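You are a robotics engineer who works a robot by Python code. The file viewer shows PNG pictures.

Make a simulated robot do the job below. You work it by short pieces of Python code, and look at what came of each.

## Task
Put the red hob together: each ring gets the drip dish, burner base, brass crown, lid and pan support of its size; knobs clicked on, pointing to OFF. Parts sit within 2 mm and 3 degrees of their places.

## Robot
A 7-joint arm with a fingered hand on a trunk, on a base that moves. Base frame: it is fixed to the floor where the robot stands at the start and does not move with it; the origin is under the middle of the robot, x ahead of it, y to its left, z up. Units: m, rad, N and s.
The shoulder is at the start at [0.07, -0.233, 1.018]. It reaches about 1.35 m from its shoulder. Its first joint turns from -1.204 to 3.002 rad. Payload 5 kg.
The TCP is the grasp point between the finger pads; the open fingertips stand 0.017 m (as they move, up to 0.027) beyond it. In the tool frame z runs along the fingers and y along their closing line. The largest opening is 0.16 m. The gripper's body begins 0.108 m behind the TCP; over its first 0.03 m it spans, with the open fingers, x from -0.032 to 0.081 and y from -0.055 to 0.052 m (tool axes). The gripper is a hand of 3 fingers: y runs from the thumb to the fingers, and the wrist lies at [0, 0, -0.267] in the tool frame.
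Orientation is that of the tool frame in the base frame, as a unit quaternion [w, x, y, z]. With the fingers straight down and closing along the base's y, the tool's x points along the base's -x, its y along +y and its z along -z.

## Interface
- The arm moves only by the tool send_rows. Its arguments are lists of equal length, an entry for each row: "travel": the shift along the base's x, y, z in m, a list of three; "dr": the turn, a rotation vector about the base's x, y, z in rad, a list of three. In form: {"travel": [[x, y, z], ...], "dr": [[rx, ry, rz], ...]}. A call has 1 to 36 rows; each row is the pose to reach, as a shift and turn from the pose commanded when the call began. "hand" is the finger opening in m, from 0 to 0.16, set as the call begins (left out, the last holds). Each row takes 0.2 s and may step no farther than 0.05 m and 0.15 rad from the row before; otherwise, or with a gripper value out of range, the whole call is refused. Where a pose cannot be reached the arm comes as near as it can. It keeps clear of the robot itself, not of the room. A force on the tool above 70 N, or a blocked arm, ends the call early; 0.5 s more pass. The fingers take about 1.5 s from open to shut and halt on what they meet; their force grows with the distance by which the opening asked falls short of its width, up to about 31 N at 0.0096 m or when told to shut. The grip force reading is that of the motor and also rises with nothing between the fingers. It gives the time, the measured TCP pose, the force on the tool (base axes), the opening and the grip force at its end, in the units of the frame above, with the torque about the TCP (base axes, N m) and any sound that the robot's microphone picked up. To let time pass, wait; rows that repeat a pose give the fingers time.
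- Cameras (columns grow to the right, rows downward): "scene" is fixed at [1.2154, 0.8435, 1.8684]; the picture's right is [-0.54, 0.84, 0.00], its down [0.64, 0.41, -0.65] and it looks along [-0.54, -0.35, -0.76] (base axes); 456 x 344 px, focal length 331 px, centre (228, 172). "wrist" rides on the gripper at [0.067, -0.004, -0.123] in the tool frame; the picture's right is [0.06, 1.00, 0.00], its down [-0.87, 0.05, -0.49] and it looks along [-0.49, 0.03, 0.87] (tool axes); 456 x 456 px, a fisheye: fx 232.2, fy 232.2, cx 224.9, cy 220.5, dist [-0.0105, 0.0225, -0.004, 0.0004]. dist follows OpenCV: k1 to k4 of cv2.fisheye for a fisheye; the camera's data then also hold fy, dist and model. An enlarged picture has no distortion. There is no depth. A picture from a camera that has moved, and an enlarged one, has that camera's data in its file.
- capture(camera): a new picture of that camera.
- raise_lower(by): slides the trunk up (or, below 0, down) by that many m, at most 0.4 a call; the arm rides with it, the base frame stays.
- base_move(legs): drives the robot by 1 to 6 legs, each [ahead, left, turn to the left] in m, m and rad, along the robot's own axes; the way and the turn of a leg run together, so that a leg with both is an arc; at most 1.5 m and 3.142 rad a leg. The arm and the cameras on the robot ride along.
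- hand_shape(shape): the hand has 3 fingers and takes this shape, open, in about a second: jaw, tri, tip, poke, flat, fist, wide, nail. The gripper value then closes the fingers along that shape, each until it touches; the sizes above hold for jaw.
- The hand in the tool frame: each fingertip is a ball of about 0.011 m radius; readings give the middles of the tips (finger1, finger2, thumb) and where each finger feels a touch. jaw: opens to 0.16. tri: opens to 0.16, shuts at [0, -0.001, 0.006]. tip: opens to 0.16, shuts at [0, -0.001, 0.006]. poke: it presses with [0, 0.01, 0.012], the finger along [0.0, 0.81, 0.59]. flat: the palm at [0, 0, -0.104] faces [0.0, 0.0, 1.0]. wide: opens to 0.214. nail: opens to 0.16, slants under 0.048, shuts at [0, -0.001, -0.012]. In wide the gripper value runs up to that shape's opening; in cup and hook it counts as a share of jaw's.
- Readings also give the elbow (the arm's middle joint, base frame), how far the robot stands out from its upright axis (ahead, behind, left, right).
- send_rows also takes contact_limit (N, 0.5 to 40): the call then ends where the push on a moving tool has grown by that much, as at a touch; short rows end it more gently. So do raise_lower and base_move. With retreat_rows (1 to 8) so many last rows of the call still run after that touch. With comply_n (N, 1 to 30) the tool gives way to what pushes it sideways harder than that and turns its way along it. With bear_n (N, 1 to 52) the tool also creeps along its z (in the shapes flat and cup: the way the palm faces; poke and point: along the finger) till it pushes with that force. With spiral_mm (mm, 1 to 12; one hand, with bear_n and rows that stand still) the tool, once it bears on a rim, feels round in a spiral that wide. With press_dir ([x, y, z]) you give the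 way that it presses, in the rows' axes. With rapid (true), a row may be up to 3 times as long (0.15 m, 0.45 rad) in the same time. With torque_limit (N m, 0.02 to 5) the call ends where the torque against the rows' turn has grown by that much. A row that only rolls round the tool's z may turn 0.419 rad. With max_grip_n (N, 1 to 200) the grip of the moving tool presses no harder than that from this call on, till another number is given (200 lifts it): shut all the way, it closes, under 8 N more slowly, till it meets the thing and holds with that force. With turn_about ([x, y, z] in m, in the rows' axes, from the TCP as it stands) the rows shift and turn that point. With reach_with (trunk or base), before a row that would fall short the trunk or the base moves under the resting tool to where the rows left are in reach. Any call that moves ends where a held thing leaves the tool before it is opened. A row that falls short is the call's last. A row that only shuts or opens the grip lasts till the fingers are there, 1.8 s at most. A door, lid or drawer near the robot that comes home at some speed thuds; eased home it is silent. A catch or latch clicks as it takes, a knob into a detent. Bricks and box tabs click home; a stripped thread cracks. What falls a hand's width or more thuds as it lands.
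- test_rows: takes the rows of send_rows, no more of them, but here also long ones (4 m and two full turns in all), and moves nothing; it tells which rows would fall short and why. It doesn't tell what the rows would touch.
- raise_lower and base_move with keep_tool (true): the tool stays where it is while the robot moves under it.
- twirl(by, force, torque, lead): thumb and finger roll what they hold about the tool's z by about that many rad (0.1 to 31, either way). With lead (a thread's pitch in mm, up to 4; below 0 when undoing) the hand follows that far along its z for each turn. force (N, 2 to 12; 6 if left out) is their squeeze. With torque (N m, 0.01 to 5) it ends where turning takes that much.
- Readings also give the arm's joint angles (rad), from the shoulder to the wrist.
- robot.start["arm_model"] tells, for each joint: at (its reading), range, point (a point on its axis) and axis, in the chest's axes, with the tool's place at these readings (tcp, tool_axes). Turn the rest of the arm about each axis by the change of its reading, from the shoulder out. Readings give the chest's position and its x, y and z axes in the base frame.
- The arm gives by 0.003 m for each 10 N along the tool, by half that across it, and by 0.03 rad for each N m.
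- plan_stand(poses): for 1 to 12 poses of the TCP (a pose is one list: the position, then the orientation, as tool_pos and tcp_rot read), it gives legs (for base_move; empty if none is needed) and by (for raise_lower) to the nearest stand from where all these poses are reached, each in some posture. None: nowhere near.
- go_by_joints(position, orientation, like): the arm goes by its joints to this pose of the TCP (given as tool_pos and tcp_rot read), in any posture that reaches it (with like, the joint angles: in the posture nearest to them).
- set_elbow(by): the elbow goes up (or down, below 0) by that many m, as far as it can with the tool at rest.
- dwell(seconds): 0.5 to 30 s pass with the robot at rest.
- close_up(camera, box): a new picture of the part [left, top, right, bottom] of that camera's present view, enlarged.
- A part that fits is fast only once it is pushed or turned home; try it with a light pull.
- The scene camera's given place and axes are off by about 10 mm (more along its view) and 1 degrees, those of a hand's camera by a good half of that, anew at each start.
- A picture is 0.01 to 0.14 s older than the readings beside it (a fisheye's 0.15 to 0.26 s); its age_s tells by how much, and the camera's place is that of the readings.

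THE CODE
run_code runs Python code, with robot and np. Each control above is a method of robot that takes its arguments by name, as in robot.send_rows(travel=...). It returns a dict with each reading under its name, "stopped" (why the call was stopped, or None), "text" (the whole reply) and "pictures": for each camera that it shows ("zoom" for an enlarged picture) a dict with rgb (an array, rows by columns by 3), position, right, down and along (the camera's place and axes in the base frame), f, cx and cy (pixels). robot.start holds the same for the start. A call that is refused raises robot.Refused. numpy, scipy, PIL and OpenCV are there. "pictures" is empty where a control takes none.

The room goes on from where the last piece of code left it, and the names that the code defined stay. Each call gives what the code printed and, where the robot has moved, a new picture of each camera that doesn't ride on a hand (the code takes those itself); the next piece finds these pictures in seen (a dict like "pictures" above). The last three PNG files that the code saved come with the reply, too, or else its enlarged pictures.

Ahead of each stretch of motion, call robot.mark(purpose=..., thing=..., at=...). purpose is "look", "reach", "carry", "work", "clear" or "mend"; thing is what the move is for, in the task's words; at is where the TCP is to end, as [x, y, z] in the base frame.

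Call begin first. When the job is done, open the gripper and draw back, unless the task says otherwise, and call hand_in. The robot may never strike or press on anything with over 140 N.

Request:
begin()

```text
The code runs in /workdir/runs/start0.
t: 0.0
tool_pos: [0.6077, -0.394, 1.1722]
tcp_rot: [0.003, 0.001, 1.0, 0.003]
force: [0.5, 0.0, -0.1]
torque: [-0.01, 0.0, 0.02]
gripper_width: 0.1598
finger_force: 0.2
shape: jaw
fingertips: [[0.0155, 0.0895, 0.0068], [-0.0151, 0.0903, 0.0068], [-0.0001, -0.0922, 0.0049]]
joint angles: [-0.162, 2.564, 0.506, 1.78, -1.461, 0.981, 0.628]
elbow: [0.1811, -0.5243, 1.4905]
trunk travel left (down, up): [-0.408, 0.532]
robot x, y, heading: [-0.0046, -0.0028, 0.001]
stands out: [0.667, 0.28, 0.28, 0.63]
chest position: [0.0023, -0.0044, 1.018]
chest axes: [[1.0, 0.0, -0.0027], [0.0, 1.0, 0.0042], [0.0027, -0.0042, 1.0]]
at 0 s; pictures: scene
```

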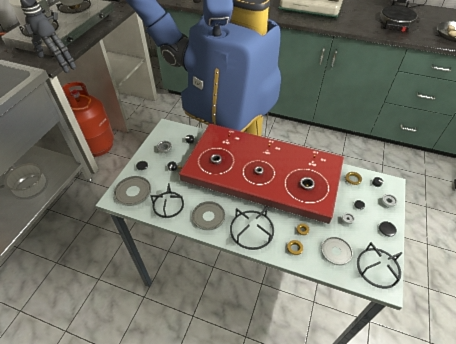

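```python
from PIL import Image
import json
print({k:v for k,v in robot.start.items() if k not in('pictures','text')})
p=robot.start['pictures']['scene']
print({k:v for k,v in p.items() if k!='rgb'})
def save(pic,name,scale=1):
    im=Image.fromarray(pic['rgb'] if isinstance(pic,dict) else pic)
    if scale!=1: im=im.resize((int(im.width*scale),int(im.height*scale)),Image.LANCZOS)
    im.save(name)
Z={}
for n,b in dict(a=[100,110,230,240],b=[180,110,350,240],c=[300,160,420,300]).items():
    r=robot.close_up(camera='scene',box=b)
    Z[n]=r['pictures']['zoom']; print(r['text']); print(Z[n]['rgb'].shape,{k:v for k,v in Z[n].items() if k!='rgb'})
    save(Z[n],n+'.png',2)
```

```text
{'stopped': None, 't': 0.0, 'tool_pos': [0.6077, -0.394, 1.1722], 'tcp_rot': [0.003, 0.001, 1.0, 0.003], 'force': [0.5, 0.0, -0.1], 'torque': [-0.01, 0.0, 0.02], 'gripper_width': 0.1598, 'finger_force': 0.2, 'shape': 'jaw', 'fingertips': [[0.0155, 0.0895, 0.0068], [-0.0151, 0.0903, 0.0068], [-0.0001, -0.0922, 0.0049]], 'joint angles': [-0.162, 2.564, 0.506, 1.78, -1.461, 0.981, 0.628], 'elbow': [0.1811, -0.5243, 1.4905], 'trunk travel left (down, up)': [-0.408, 0.532], 'robot x, y, heading': [-0.0046, -0.0028, 0.001], 'stands out': [0.667, 0.28, 0.28, 0.63], 'chest position': [0.0023, -0.0044, 1.018], 'chest axes': [[1.0, 0.0, -0.0027], [0.0, 1.0, 0.0042], [0.0027, -0.0042, 1.0]], 'arm_model': {'at': [-0.16162, 2.56337, 0.50597, 1.78024, -1.46119, 0.98105, 0.62867], 'range': [[-1.15192, 2.96706], [-0.40143, 2.56563], [-2.56563, 2.56563], [0.03491, 2.51327], [-1.46608, 1.46608], [-2.00713, 2.00713], [-3.00197, 3.00197]], 'point': [[0.0672, -0.141, 0.0013], [0.0672, -0.229, 0.0017], [0.0896, -0.3204, 0.1414], [0.1758, -0.5186, 0.4719], [0.5518, -0.319, 0.4807], [0.5984, -0.3825, 0.429], [0.599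, -0.3827, 0.3741]], 'axis': [[0.0, -1.0, 0.0042], [-0.9874, 0.0007, 0.1582], [0.1325, -0.5431, 0.8292], [-0.4029, 0.7348, 0.5457], [0.3179, -0.4467, 0.8363], [0.8091, 0.5877, 0.0064], [0.0107, -0.0038, -0.9999]], 'slides': [False, False, False, False, False, False, False], 'tcp': [0.6013, -0.3836, 0.1623], 'tool_axes': [[-0.9999, 0.0004, -0.0107], [0.0005, 1.0, -0.0038], [0.0107, -0.0038, -0.9999]]}}
{'position': array([1.2154, 0.8435, 1.8684]), 'right': array([-0.5388,  0.8424,  0.    ]), 'down': array([ 0.643 ,  0.4112, -0.6461]), 'along': array([-0.5443, -0.3481, -0.7633]), 'f': 330.8, 'cx': 228.0, 'cy': 172.0, 'age_s': 0.041}
2.65 times; it has an f, cx and cy of its own
(344, 456, 3) {'position': array([1.2154, 0.8435, 1.8684]), 'right': array([-0.5388,  0.8424,  0.    ]), 'down': array([ 0.643 ,  0.4112, -0.6461]), 'along': array([-0.5443, -0.3481, -0.7633]), 'f': 875.3, 'cx': 394.7, 'cy': 164.1, 'age_s': 0.041}
2.65 times; it has an f, cx and cy of its own
(344, 456, 3) {'position': array([1.2154, 0.8435, 1.8684]), 'right': array([-0.5388,  0.8424,  0.    ]), 'down': array([ 0.643 ,  0.4112, -0.6461]), 'along': array([-0.5443, -0.3481, -0.7633]), 'f': 875.3, 'cx': 130.1, 'cy': 164.1, 'age_s': 0.041}
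2.46 times; it has an f, cx and cy of its own
(344, 456, 3) {'position': array([1.2154, 0.8435, 1.8684]), 'right': array([-0.5388,  0.8424,  0.    ]), 'down': array([ 0.643 ,  0.4112, -0.6461]), 'along': array([-0.5443, -0.3481, -0.7633]), 'f': 812.8, 'cx': -96.3, 'cy': 29.5, 'age_s': 0.041}
at 0 s; pictures: a.png, b.png, c.png
```

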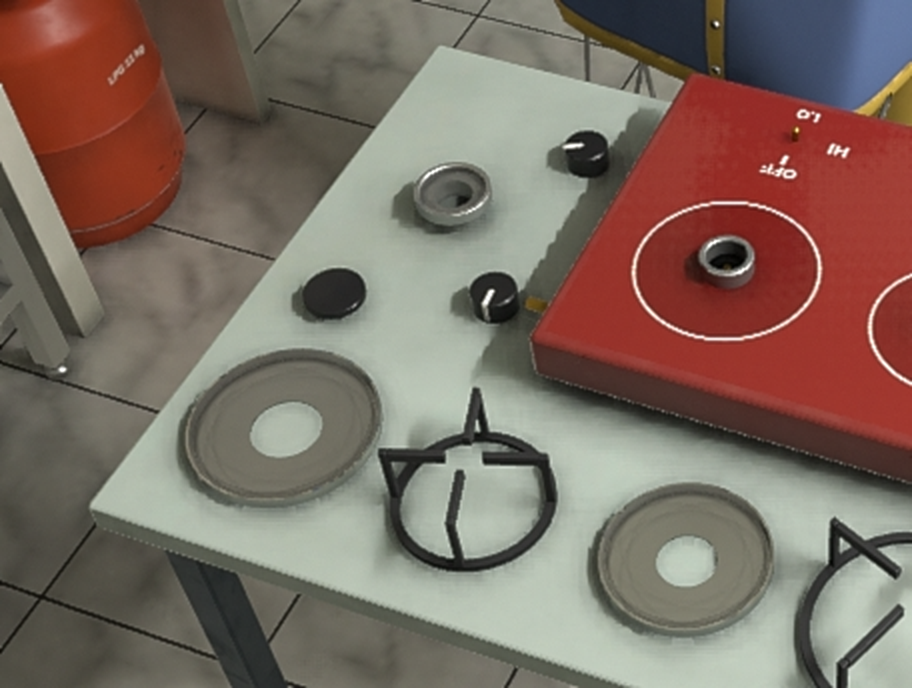

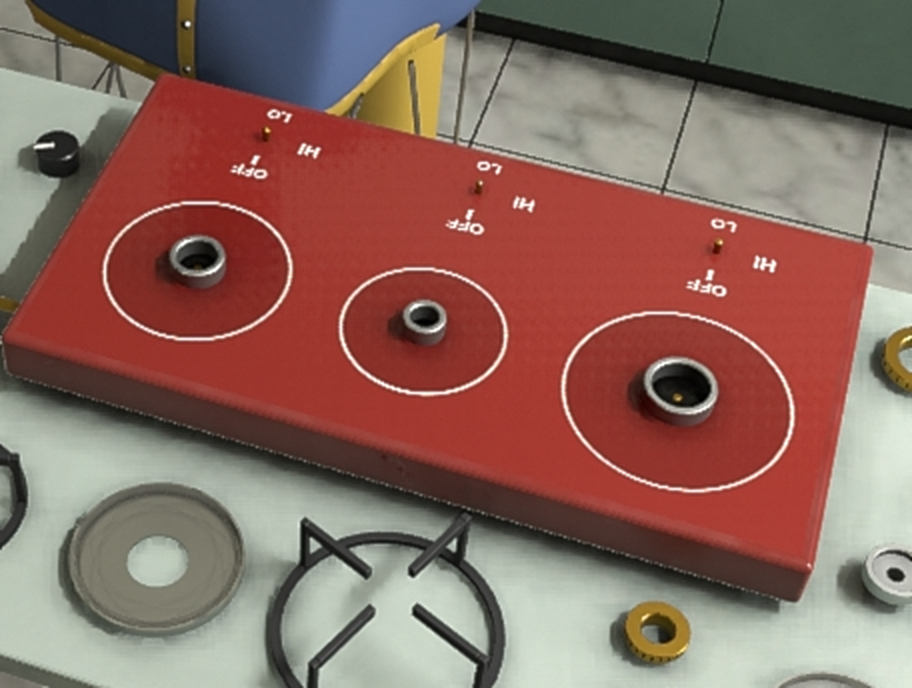

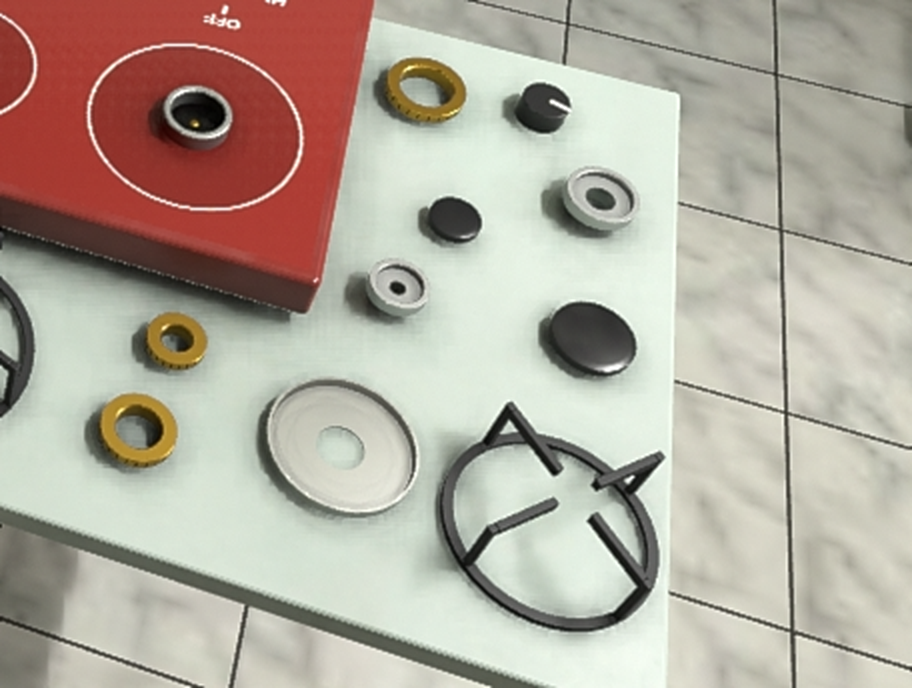

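```python
def zoom(cam,box):
    return robot.close_up(camera=cam,box=box)['pictures']['zoom']
tiles={}
for j,y in enumerate(range(110,310,50)):
    for i,x in enumerate(range(96,410,66)):
        tiles[(j,i)]=zoom('scene',[x,y,x+76,y+57.3])
print(tiles[(0,0)]['f'])
w=robot.capture(camera='wrist')
print(w['text'])
wp=w['pictures']['wrist']; print({k:v for k,v in wp.items() if k!='rgb'})
save(wp,'w.png',2)
a=zoom('scene',[205,120,281,177]); save(a,'a.png',2)
a=zoom('scene',[275,140,351,197]); save(a,'b.png',2)
```

```text
1984.6
taken
{'position': array([ 0.5408, -0.3982,  1.2959]), 'right': array([-0.0609,  0.9982,  0.0045]), 'down': array([0.8667, 0.0507, 0.4962]), 'along': array([ 0.495 ,  0.0341, -0.8683]), 'f': 232.2, 'cx': 224.9, 'cy': 220.5, 'fy': 232.2, 'dist': array([-0.0105,  0.0225, -0.004 ,  0.0004]), 'model': 'fisheye', 'age_s': 0.201}
at 0 s; pictures: w.png, a.png, b.png
```

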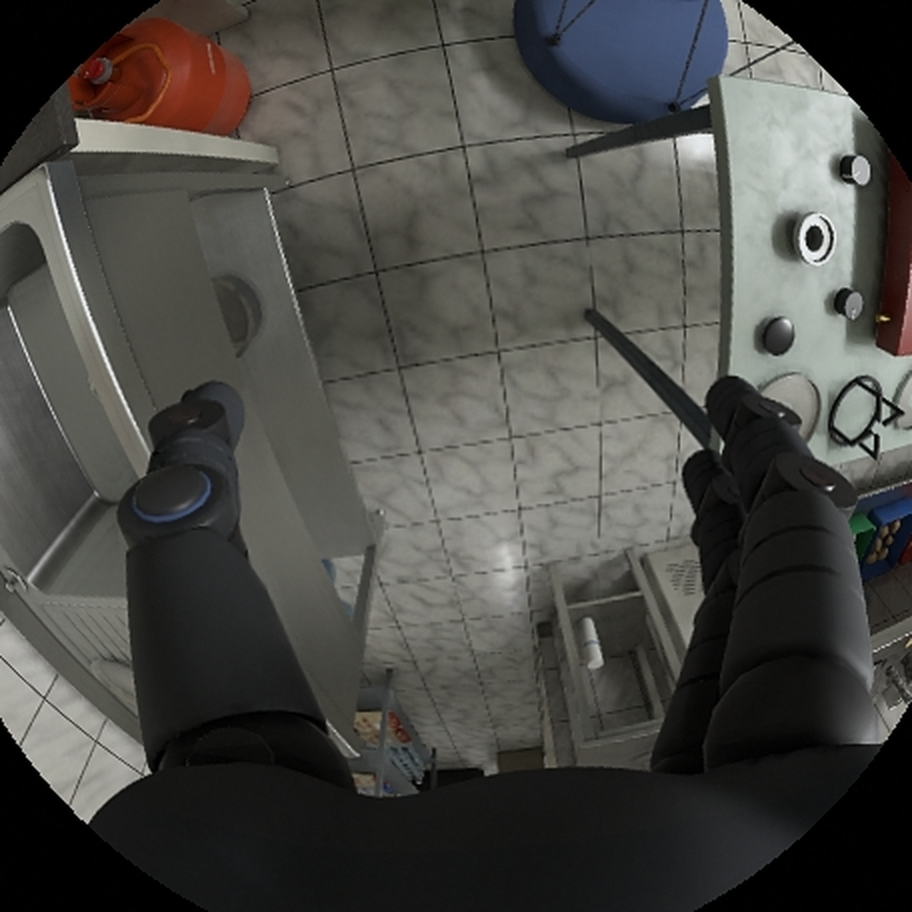

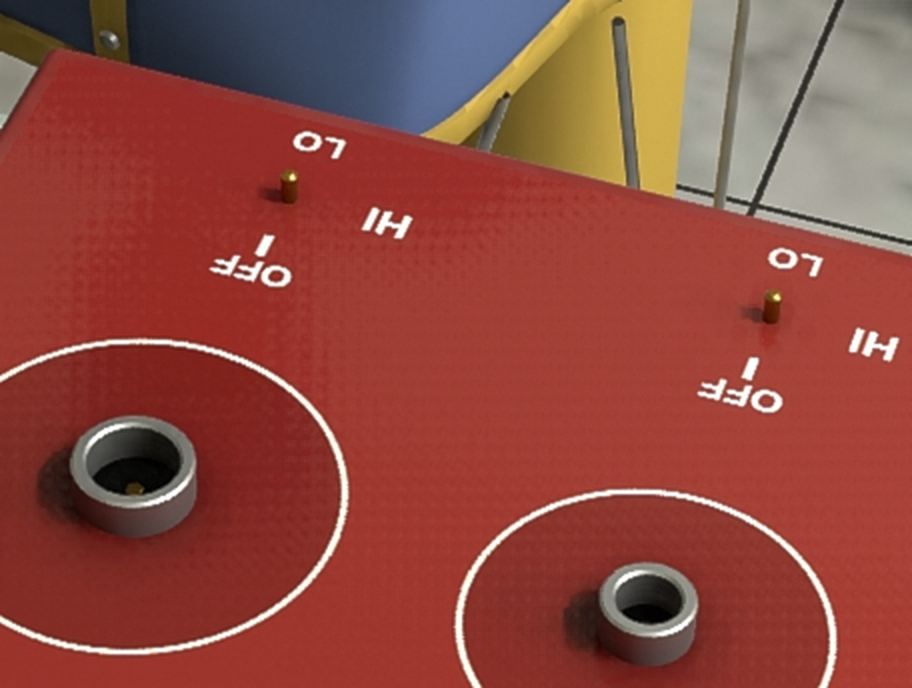

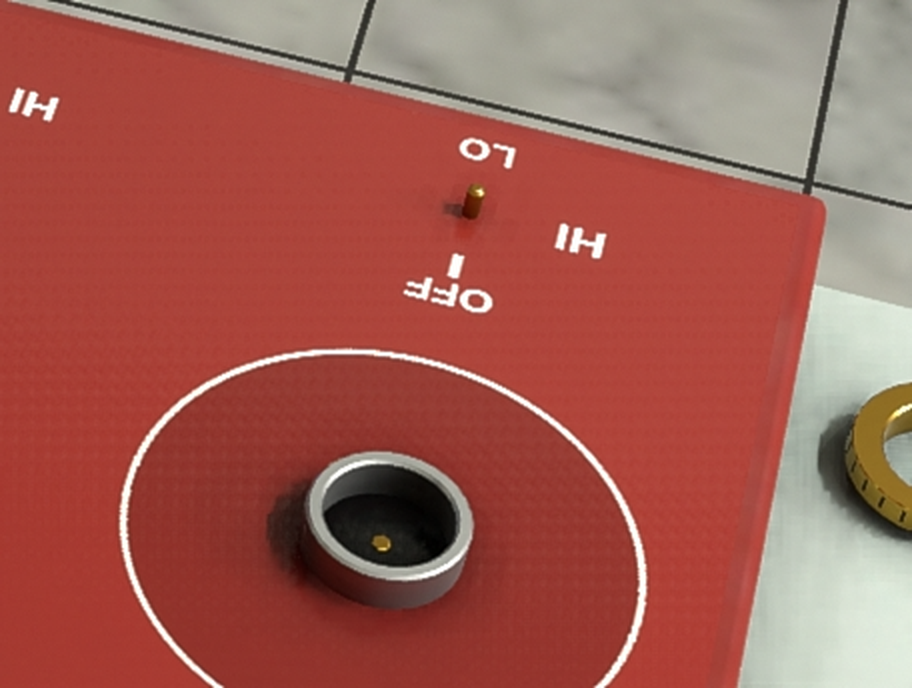

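```python
a=zoom('scene',[128,126,204,183]); save(a,'a.png',2)
a=zoom('scene',[110,168,190,228]); save(a,'b.png',2)
a=zoom('scene',[190,192,280,258]); save(a,'c.png',2)
```

```text
at 0 s; pictures: a.png, b.png, c.png
```

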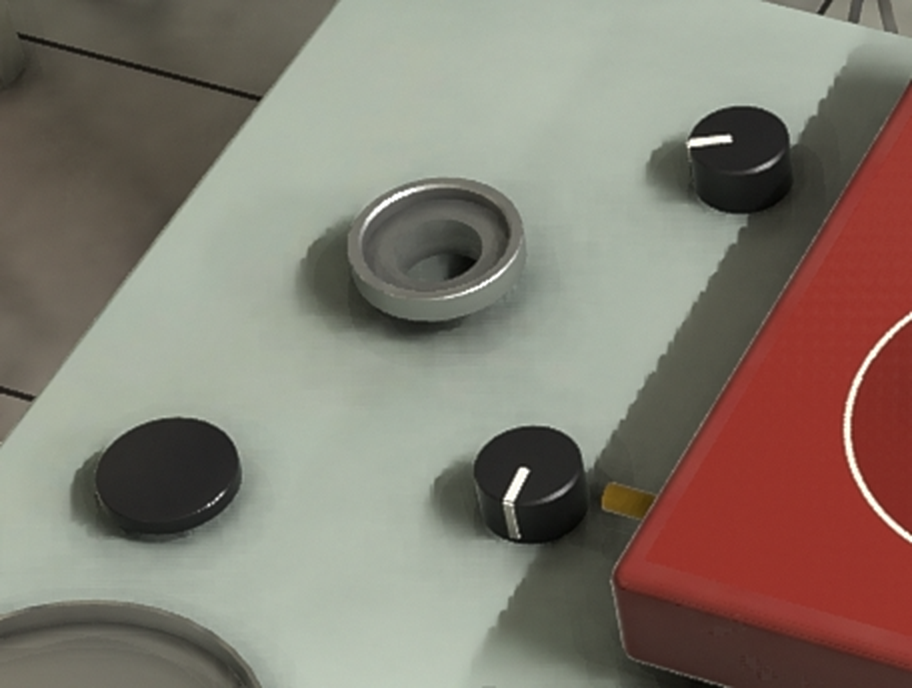

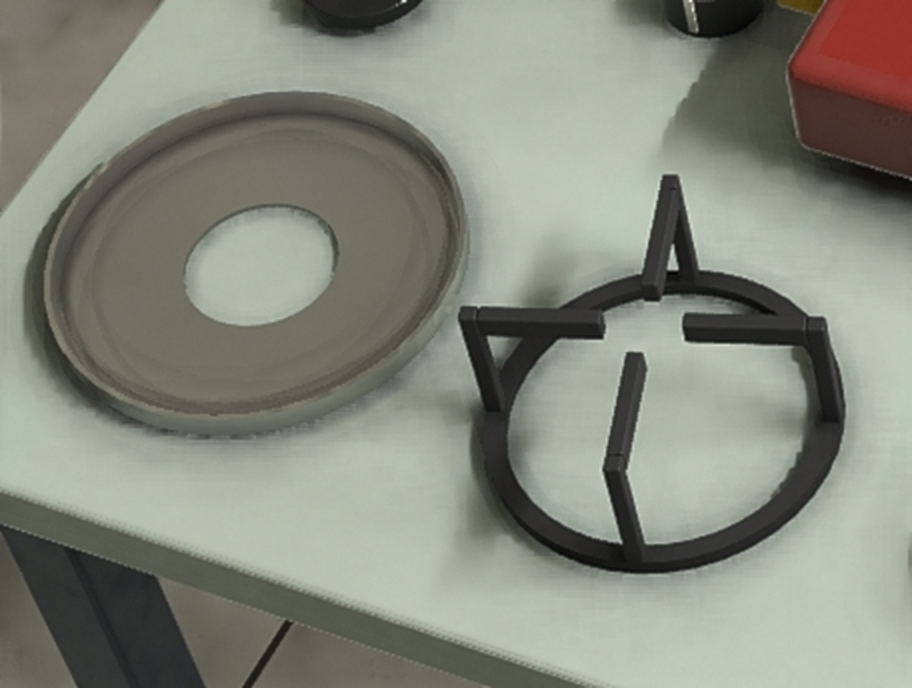

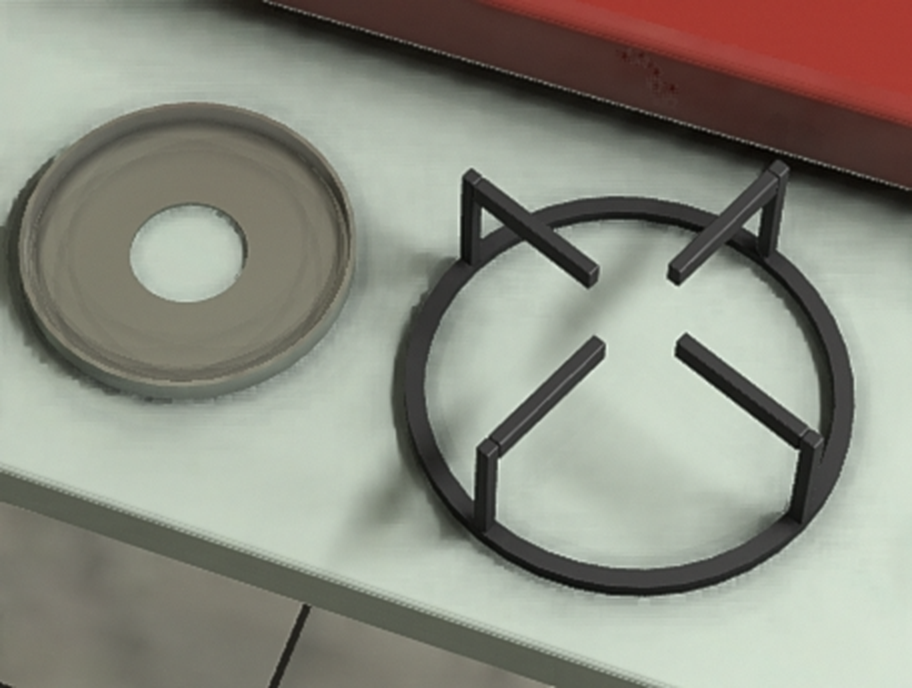

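```python
a=zoom('scene',[332,166,408,223]); save(a,'a.png',2)
a=zoom('scene',[280,210,360,270]); save(a,'b.png',2)
a=zoom('scene',[325,215,425,292]); save(a,'c.png',2)
```

```text
at 0 s; pictures: a.png, b.png, c.png
```

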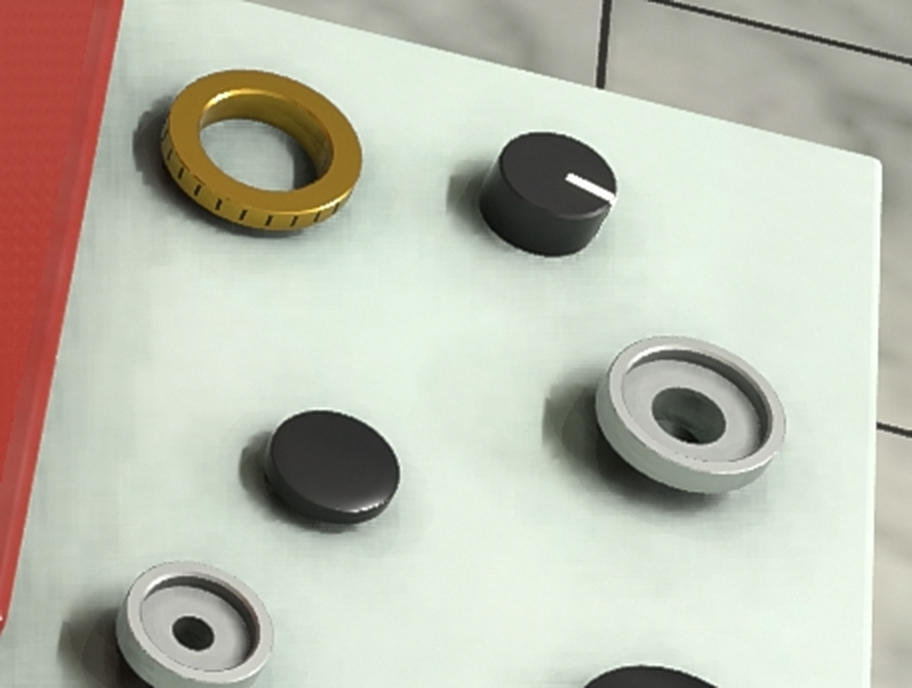

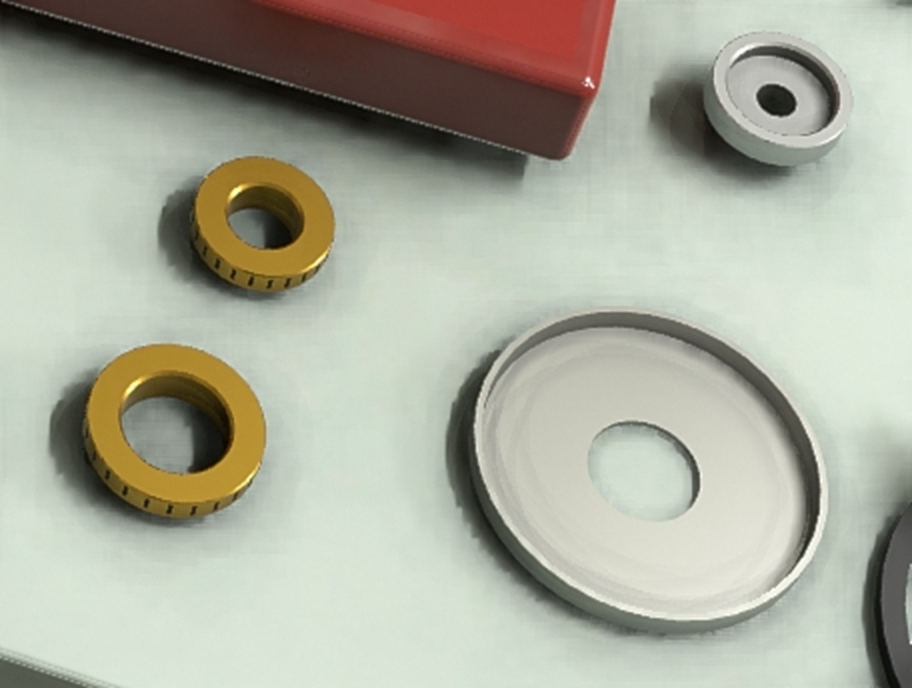

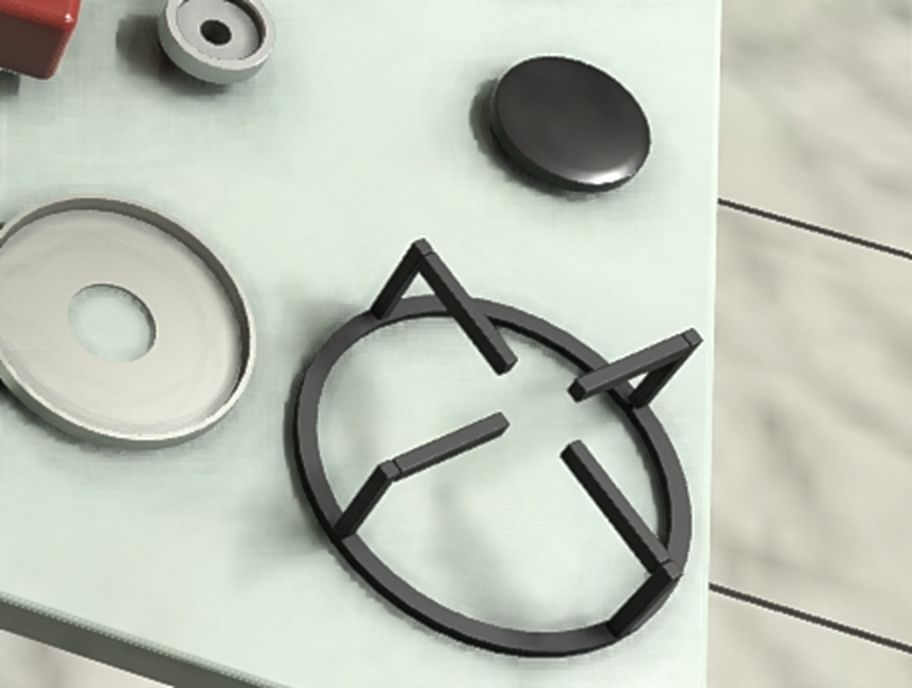

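```python
import cv2
from scipy.optimize import least_squares
from scipy.spatial.transform import Rotation as Rot
def ray(p,u,v):
    u=np.asarray(u,float);v=np.asarray(v,float)
    if p.get('model')=='fisheye':
        K=np.array([[p['f'],0,p['cx']],[0,p['fy'],p['cy']],[0,0,1]])
        x=(u-p['cx'])/p['f'];y=(v-p['cy'])/p['fy'];td=np.hypot(x,y);k=p['dist'];th=td.copy()
        for _ in range(20):
            th=td/(1+k[0]*th**2+k[1]*th**4+k[2]*th**6+k[3]*th**8)
        s=np.sin(th)/np.maximum(td,1e-9)
        d=np.stack([x*s,y*s,np.cos(th)],-1)
    else:
        d=np.stack([(u-p['cx'])/p['f'],(v-p['cy'])/p['f'],np.ones_like(u)],-1)
    d=d@np.array([p['right'],p['down'],p['along']])
    return d/np.linalg.norm(d,axis=-1,keepdims=True)
def proj(p,X):
    X=np.asarray(X,float)
    c=(X-p['position'])@np.linalg.inv(np.array([p['right'],p['down'],p['along']]))
    if p.get('model')=='fisheye':
        r=np.hypot(c[...,0],c[...,1]);th=np.arctan2(r,c[...,2]);k=p['dist']
        td=th*(1+k[0]*th**2+k[1]*th**4+k[2]*th**6+k[3]*th**8)
        s=td/np.maximum(r,1e-9)
        return np.stack([p['cx']+p['f']*c[...,0]*s,p['cy']+p['fy']*c[...,1]*s],-1)
    return np.stack([p['cx']+p['f']*c[...,0]/c[...,2],p['cy']+p['f']*c[...,1]/c[...,2]],-1)
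def onz(p,u,v,z):
    d=ray(p,u,v);t=(z-p['position'][2])/d[...,2]
    return p['position']+d*t[...,None]
def tri(obs):
    A=np.zeros((3,3));b=np.zeros(3)
    for p,u,v in obs:
        d=ray(p,u,v);M=np.eye(3)-np.outer(d,d);A+=M;b+=M@p['position']
    X=np.linalg.solve(A,b)
    res=[np.linalg.norm(np.cross(X-p['position'],ray(p,u,v))) for p,u,v in obs]
    return X,np.round(res,4)
SA=zoom('scene',[128,126,204,183])
WA=zoom('wrist',[365,60,455,190]); print({k:v for k,v in WA.items() if k!='rgb'},WA['rgb'].shape)
save(WA,'a.png',2)
WB=zoom('wrist',[350,150,455,255]); save(WB,'b.png',2)
W0=wp
```

```text
{'position': array([ 0.5408, -0.3982,  1.2959]), 'right': array([-0.0609,  0.9982,  0.0045]), 'down': array([0.8667, 0.0507, 0.4962]), 'along': array([ 0.495 ,  0.0341, -0.8683]), 'f': 228.8, 'cx': -34.8, 'cy': 490.4, 'age_s': 0.201} (456, 456, 3)
at 0 s; pictures: a.png, b.png
```

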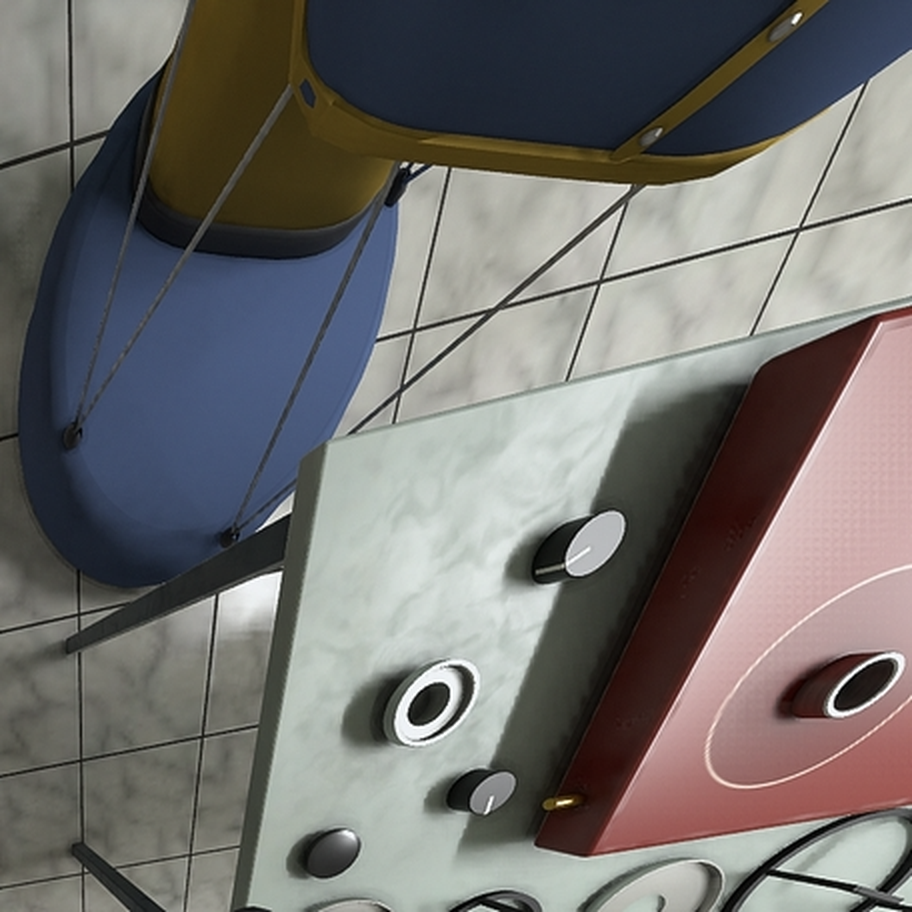

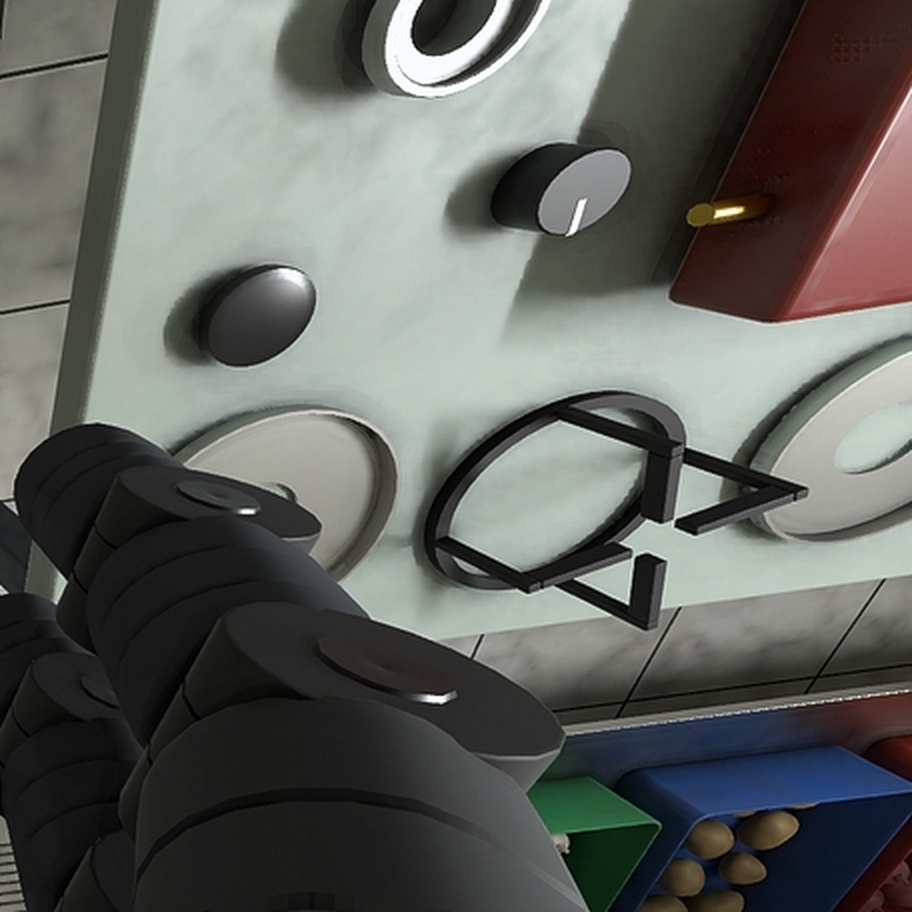

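```python
h=lambda u,v:((u-0.5)/2,(v-0.5)/2)
print('knob1',tri([(SA,*h(740,141)),(WA,*h(596,543))]))
print('knob2',tri([(SA,*h(529,467)),(WB,*h(585,191))]))
print('base',tri([(SA,*h(437,238)),(WA,*h(435,702))]))
print('lid',tri([(SA,*h(168,470)),(WB,*h(262,313))]))
print('corner',tri([(Z['a'],*h(441,46)),(WA,*h(326,442))]))
print('cup',tri([(Z['a'],*h(727,256)),(WA,*h(864,684))]))
print('hobcorner',tri([(Z['a'],*h(533,338)),(WB,*h(785,318))]))
print(WB['f'])
```

```text
knob1 (array([0.39110902, 0.10959244, 0.82315123]), array([0.0001, 0.0001]))
knob2 (array([0.56687018, 0.14814454, 0.82625693]), array([0.0015, 0.0015]))
base (array([0.49770258, 0.04810335, 0.82573117]), array([0.0026, 0.0026]))
lid (array([0.63204883, 0.03385439, 0.81592496]), array([0.0034, 0.0034]))
corner (array([ 0.33668772, -0.10641703,  0.79297918]), array([0.0031, 0.0031]))
cup (array([0.47476143, 0.313751  , 0.8819581 ]), array([0.0014, 0.0014]))
hobcorner (array([0.61240561, 0.22994735, 0.86657671]), array([0.0004, 0.0004]))
465.5
at 0 s; pictures: none, as the robot has not moved
```

```python
def ortho(pics,z,x0,x1,y0,y1,res):
    # image: up=+x, left=+y (robot's view)
    xs=np.arange(x1,x0,-res);ys=np.arange(y1,y0,-res)
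    Y,X=np.meshgrid(ys,xs);P=np.stack([X,Y,np.full_like(X,z)],-1)
    out=np.zeros(X.shape+(3,),np.uint8)
    for p in pics:
        uv=proj(p,P).astype(np.float32);H,W=p['rgb'].shape[:2]
        m=(uv[...,0]>1)&(uv[...,0]<W-2)&(uv[...,1]>1)&(uv[...,1]<H-2)
        im=cv2.remap(np.ascontiguousarray(p['rgb']),uv[...,0],uv[...,1],cv2.INTER_CUBIC)
        out[m]=im[m]
    return out
def grid(im,x1,y1,res,step=0.05):
    im=im.copy();H,W=im.shape[:2]
    for x in np.arange(np.floor(x1/step)*step,x1-H*res,-step):
        r=int(round((x1-x)/res));cv2.line(im,(0,r),(12,r),(0,0,255),1);cv2.putText(im,'%.2f'%x,(14,r+4),0,0.4,(0,0,255),1)
    for y in np.arange(np.floor(y1/step)*step,y1-W*res,-step):
        c=int(round((y1-y)/res));cv2.line(im,(c,0),(c,12),(0,0,255),1);cv2.putText(im,'%.2f'%y,(c-14,24),0,0.4,(0,0,255),1)
    return im
S0=robot.start['pictures']['scene']
o=ortho([S0]+list(tiles.values()),0.81,0.25,0.95,-0.2,1.25,0.001)
save(grid(o,0.95,1.25,0.001),'a.png')
o=ortho([S0]+list(tiles.values()),0.865,0.25,0.7,0.1,0.9,0.0006)
save(grid(o,0.7,0.9,0.0006),'b.png')
```

```text
at 0 s; pictures: a.png, b.png
```

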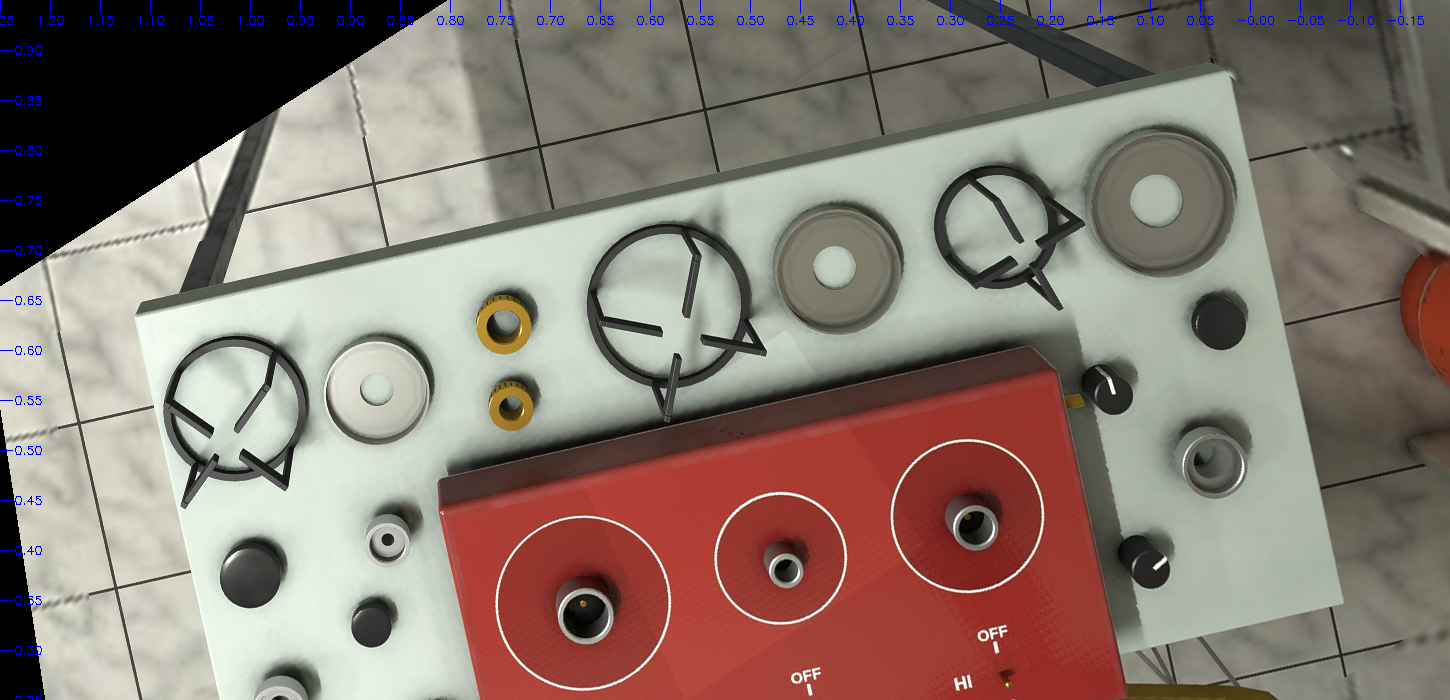

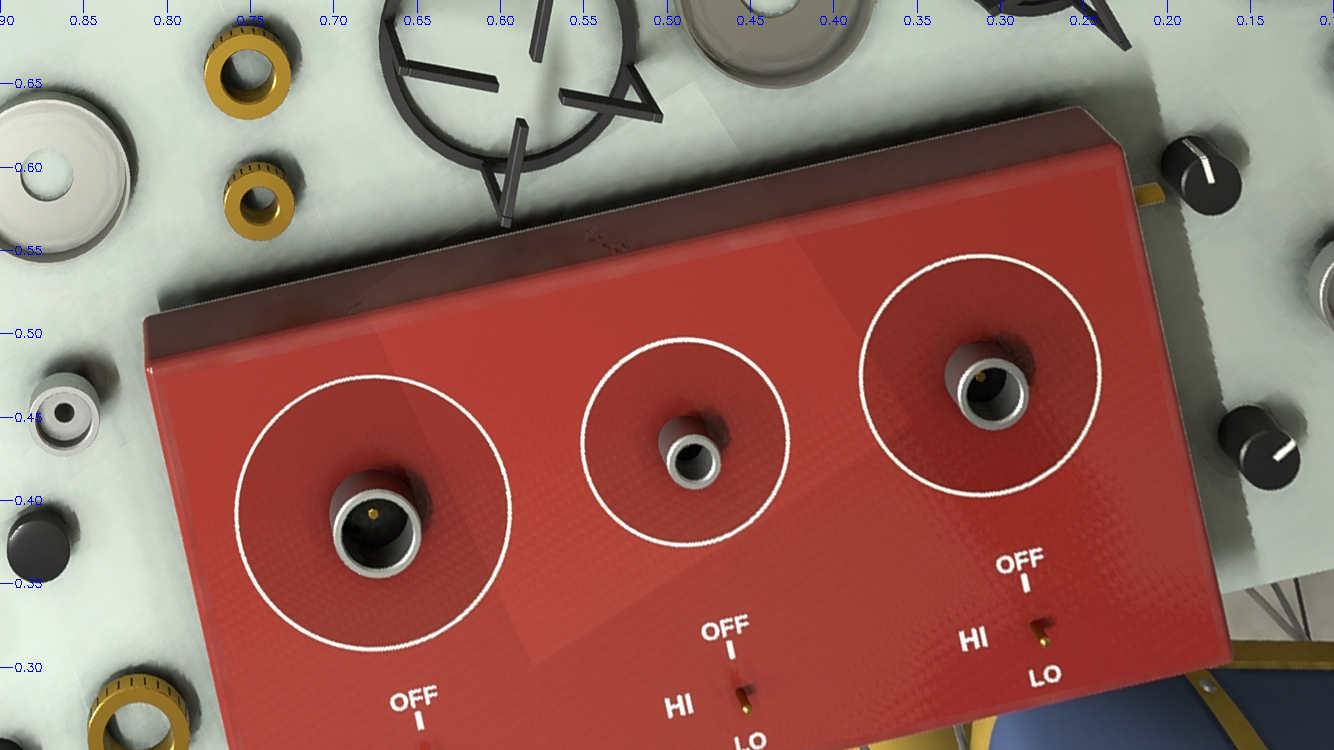

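```python
o=ortho([S0]+list(tiles.values()),0.825,0.05,0.65,0.6,1.2,0.0007)
save(grid(o,0.65,1.2,0.0007),'a.png')
AM=robot.start['arm_model']
AP=np.array(AM['point']);AX=np.array(AM['axis']);AX/=np.linalg.norm(AX,axis=1,keepdims=True);AT=np.array(AM['at']);RNG=np.array(AM['range'])
T0=np.array(AM['tcp']);R0=np.array(AM['tool_axes']).T
def rod(a,t):
    K=np.array([[0,-a[2],a[1]],[a[2],0,-a[0]],[-a[1],a[0],0]])
    return np.eye(3)+np.sin(t)*K+(1-np.cos(t))*K@K
def fk(q,full=False):
    R=np.eye(3);t=np.zeros(3);P=[];A=[]
    for i in range(7):
        P.append(R@AP[i]+t);A.append(R@AX[i])
        Ri=rod(AX[i],q[i]-AT[i]); t=t+R@(AP[i]-Ri@AP[i]); R=R@Ri
    p=R@T0+t;Rt=R@R0
    if full: return p,Rt,np.array(P),np.array(A)
    return p,Rt
def Rdown(yaw):
    return Rot.from_euler('z',yaw).as_matrix()@np.diag([-1.,1,-1])
def ik(p,R,q0,it=150,centre=0.05):
    q=q0.copy();mid=RNG.mean(1);half=(RNG[:,1]-RNG[:,0])/2
    for k in range(it):
        pp,RR,P,A=fk(q,True)
        e=np.r_[p-pp,0.3*Rot.from_matrix(R@RR.T).as_rotvec()]
        J=np.vstack([np.cross(A,pp-P).T,0.3*A.T])
        Ji=J.T@np.linalg.inv(J@J.T+1e-4*np.eye(6))
        g=-((q-mid)/half)**5/half*(0.3 if k<it-15 else 0)
        dq=Ji@e+(np.eye(7)-Ji@J)@g
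        m=np.abs(dq).max()
        if m>0.2:dq*=0.2/m
        q=np.clip(q+dq,RNG[:,0],RNG[:,1])
        if k>30 and m<1e-4:break
    return q,np.linalg.norm(e),np.min(np.minimum(q-RNG[:,0],RNG[:,1]-q))
import time
t=time.time()
# reach map in chest axes: margins to joint limits
for dz in (-0.2,-0.35,-0.5,-0.6):
    print('tcp z rel chest',dz)
    for x in (0.85,0.75,0.6,0.5,0.42):
        row=[]
        for y in (0.45,0.3,0.15,0,-0.2,-0.4,-0.6,-0.75):
            q,e,m=ik(np.array([x,y,dz]),Rdown(0),np.array([0.3,1.2,0,1.5,-0.5,0.5,0.3]),it=70)
            row.append('%5.2f'%m if e<0.002 else '  -  ')
        print(x,' '.join(row))
print(time.time()-t)
```

```text
tcp z rel chest -0.2
0.85   -    0.08  0.34  0.33  0.28  0.20  0.12  0.06
0.75   -    0.19  0.37  0.35  0.28  0.17  0.07  0.02
0.6   -    0.25  0.41  0.37  0.26  0.27  0.34  0.35
0.5   -    0.25  0.39   -    0.07  0.14  0.36   -  
0.42   -    0.23   -     -     -     -     -     -  
tcp z rel chest -0.35
0.85   -    0.10  0.34  0.34  0.31  0.25  0.19  0.15
0.75   -    0.19  0.37  0.36  0.31  0.23  0.15  0.11
0.6   -    0.23  0.40  0.38  0.30  0.30  0.44  0.48
0.5   -    0.20  0.39   -    0.07  0.14  0.38   -  
0.42   -    0.16   -     -     -     -     -     -  
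tcp z rel chest -0.5
0.85   -    0.08  0.32  0.34  0.33  0.30  0.26  0.22
0.75   -    0.18  0.35  0.36  0.33  0.29  0.24  0.22
0.6   -    0.21  0.37  0.37  0.32  0.24  0.28  0.33
0.5   -    0.18  0.37  0.30   -    0.17  0.46  0.16
0.42   -    0.13  0.35   -     -    0.10  0.07  0.02
tcp z rel chest -0.6
0.85   -    0.03  0.30  0.34  0.34  0.33  0.30  0.25
0.75   -    0.17  0.34  0.36  0.35  0.33  0.30  0.29
0.6   -    0.21  0.36  0.37  0.34  0.30  0.04  0.06
0.5   -    0.19  0.35  0.36   -     -    0.16  0.28
0.42   -    0.14  0.33  0.29   -     -    0.37  0.24
8.926128387451172
at 0 s; pictures: a.png
```

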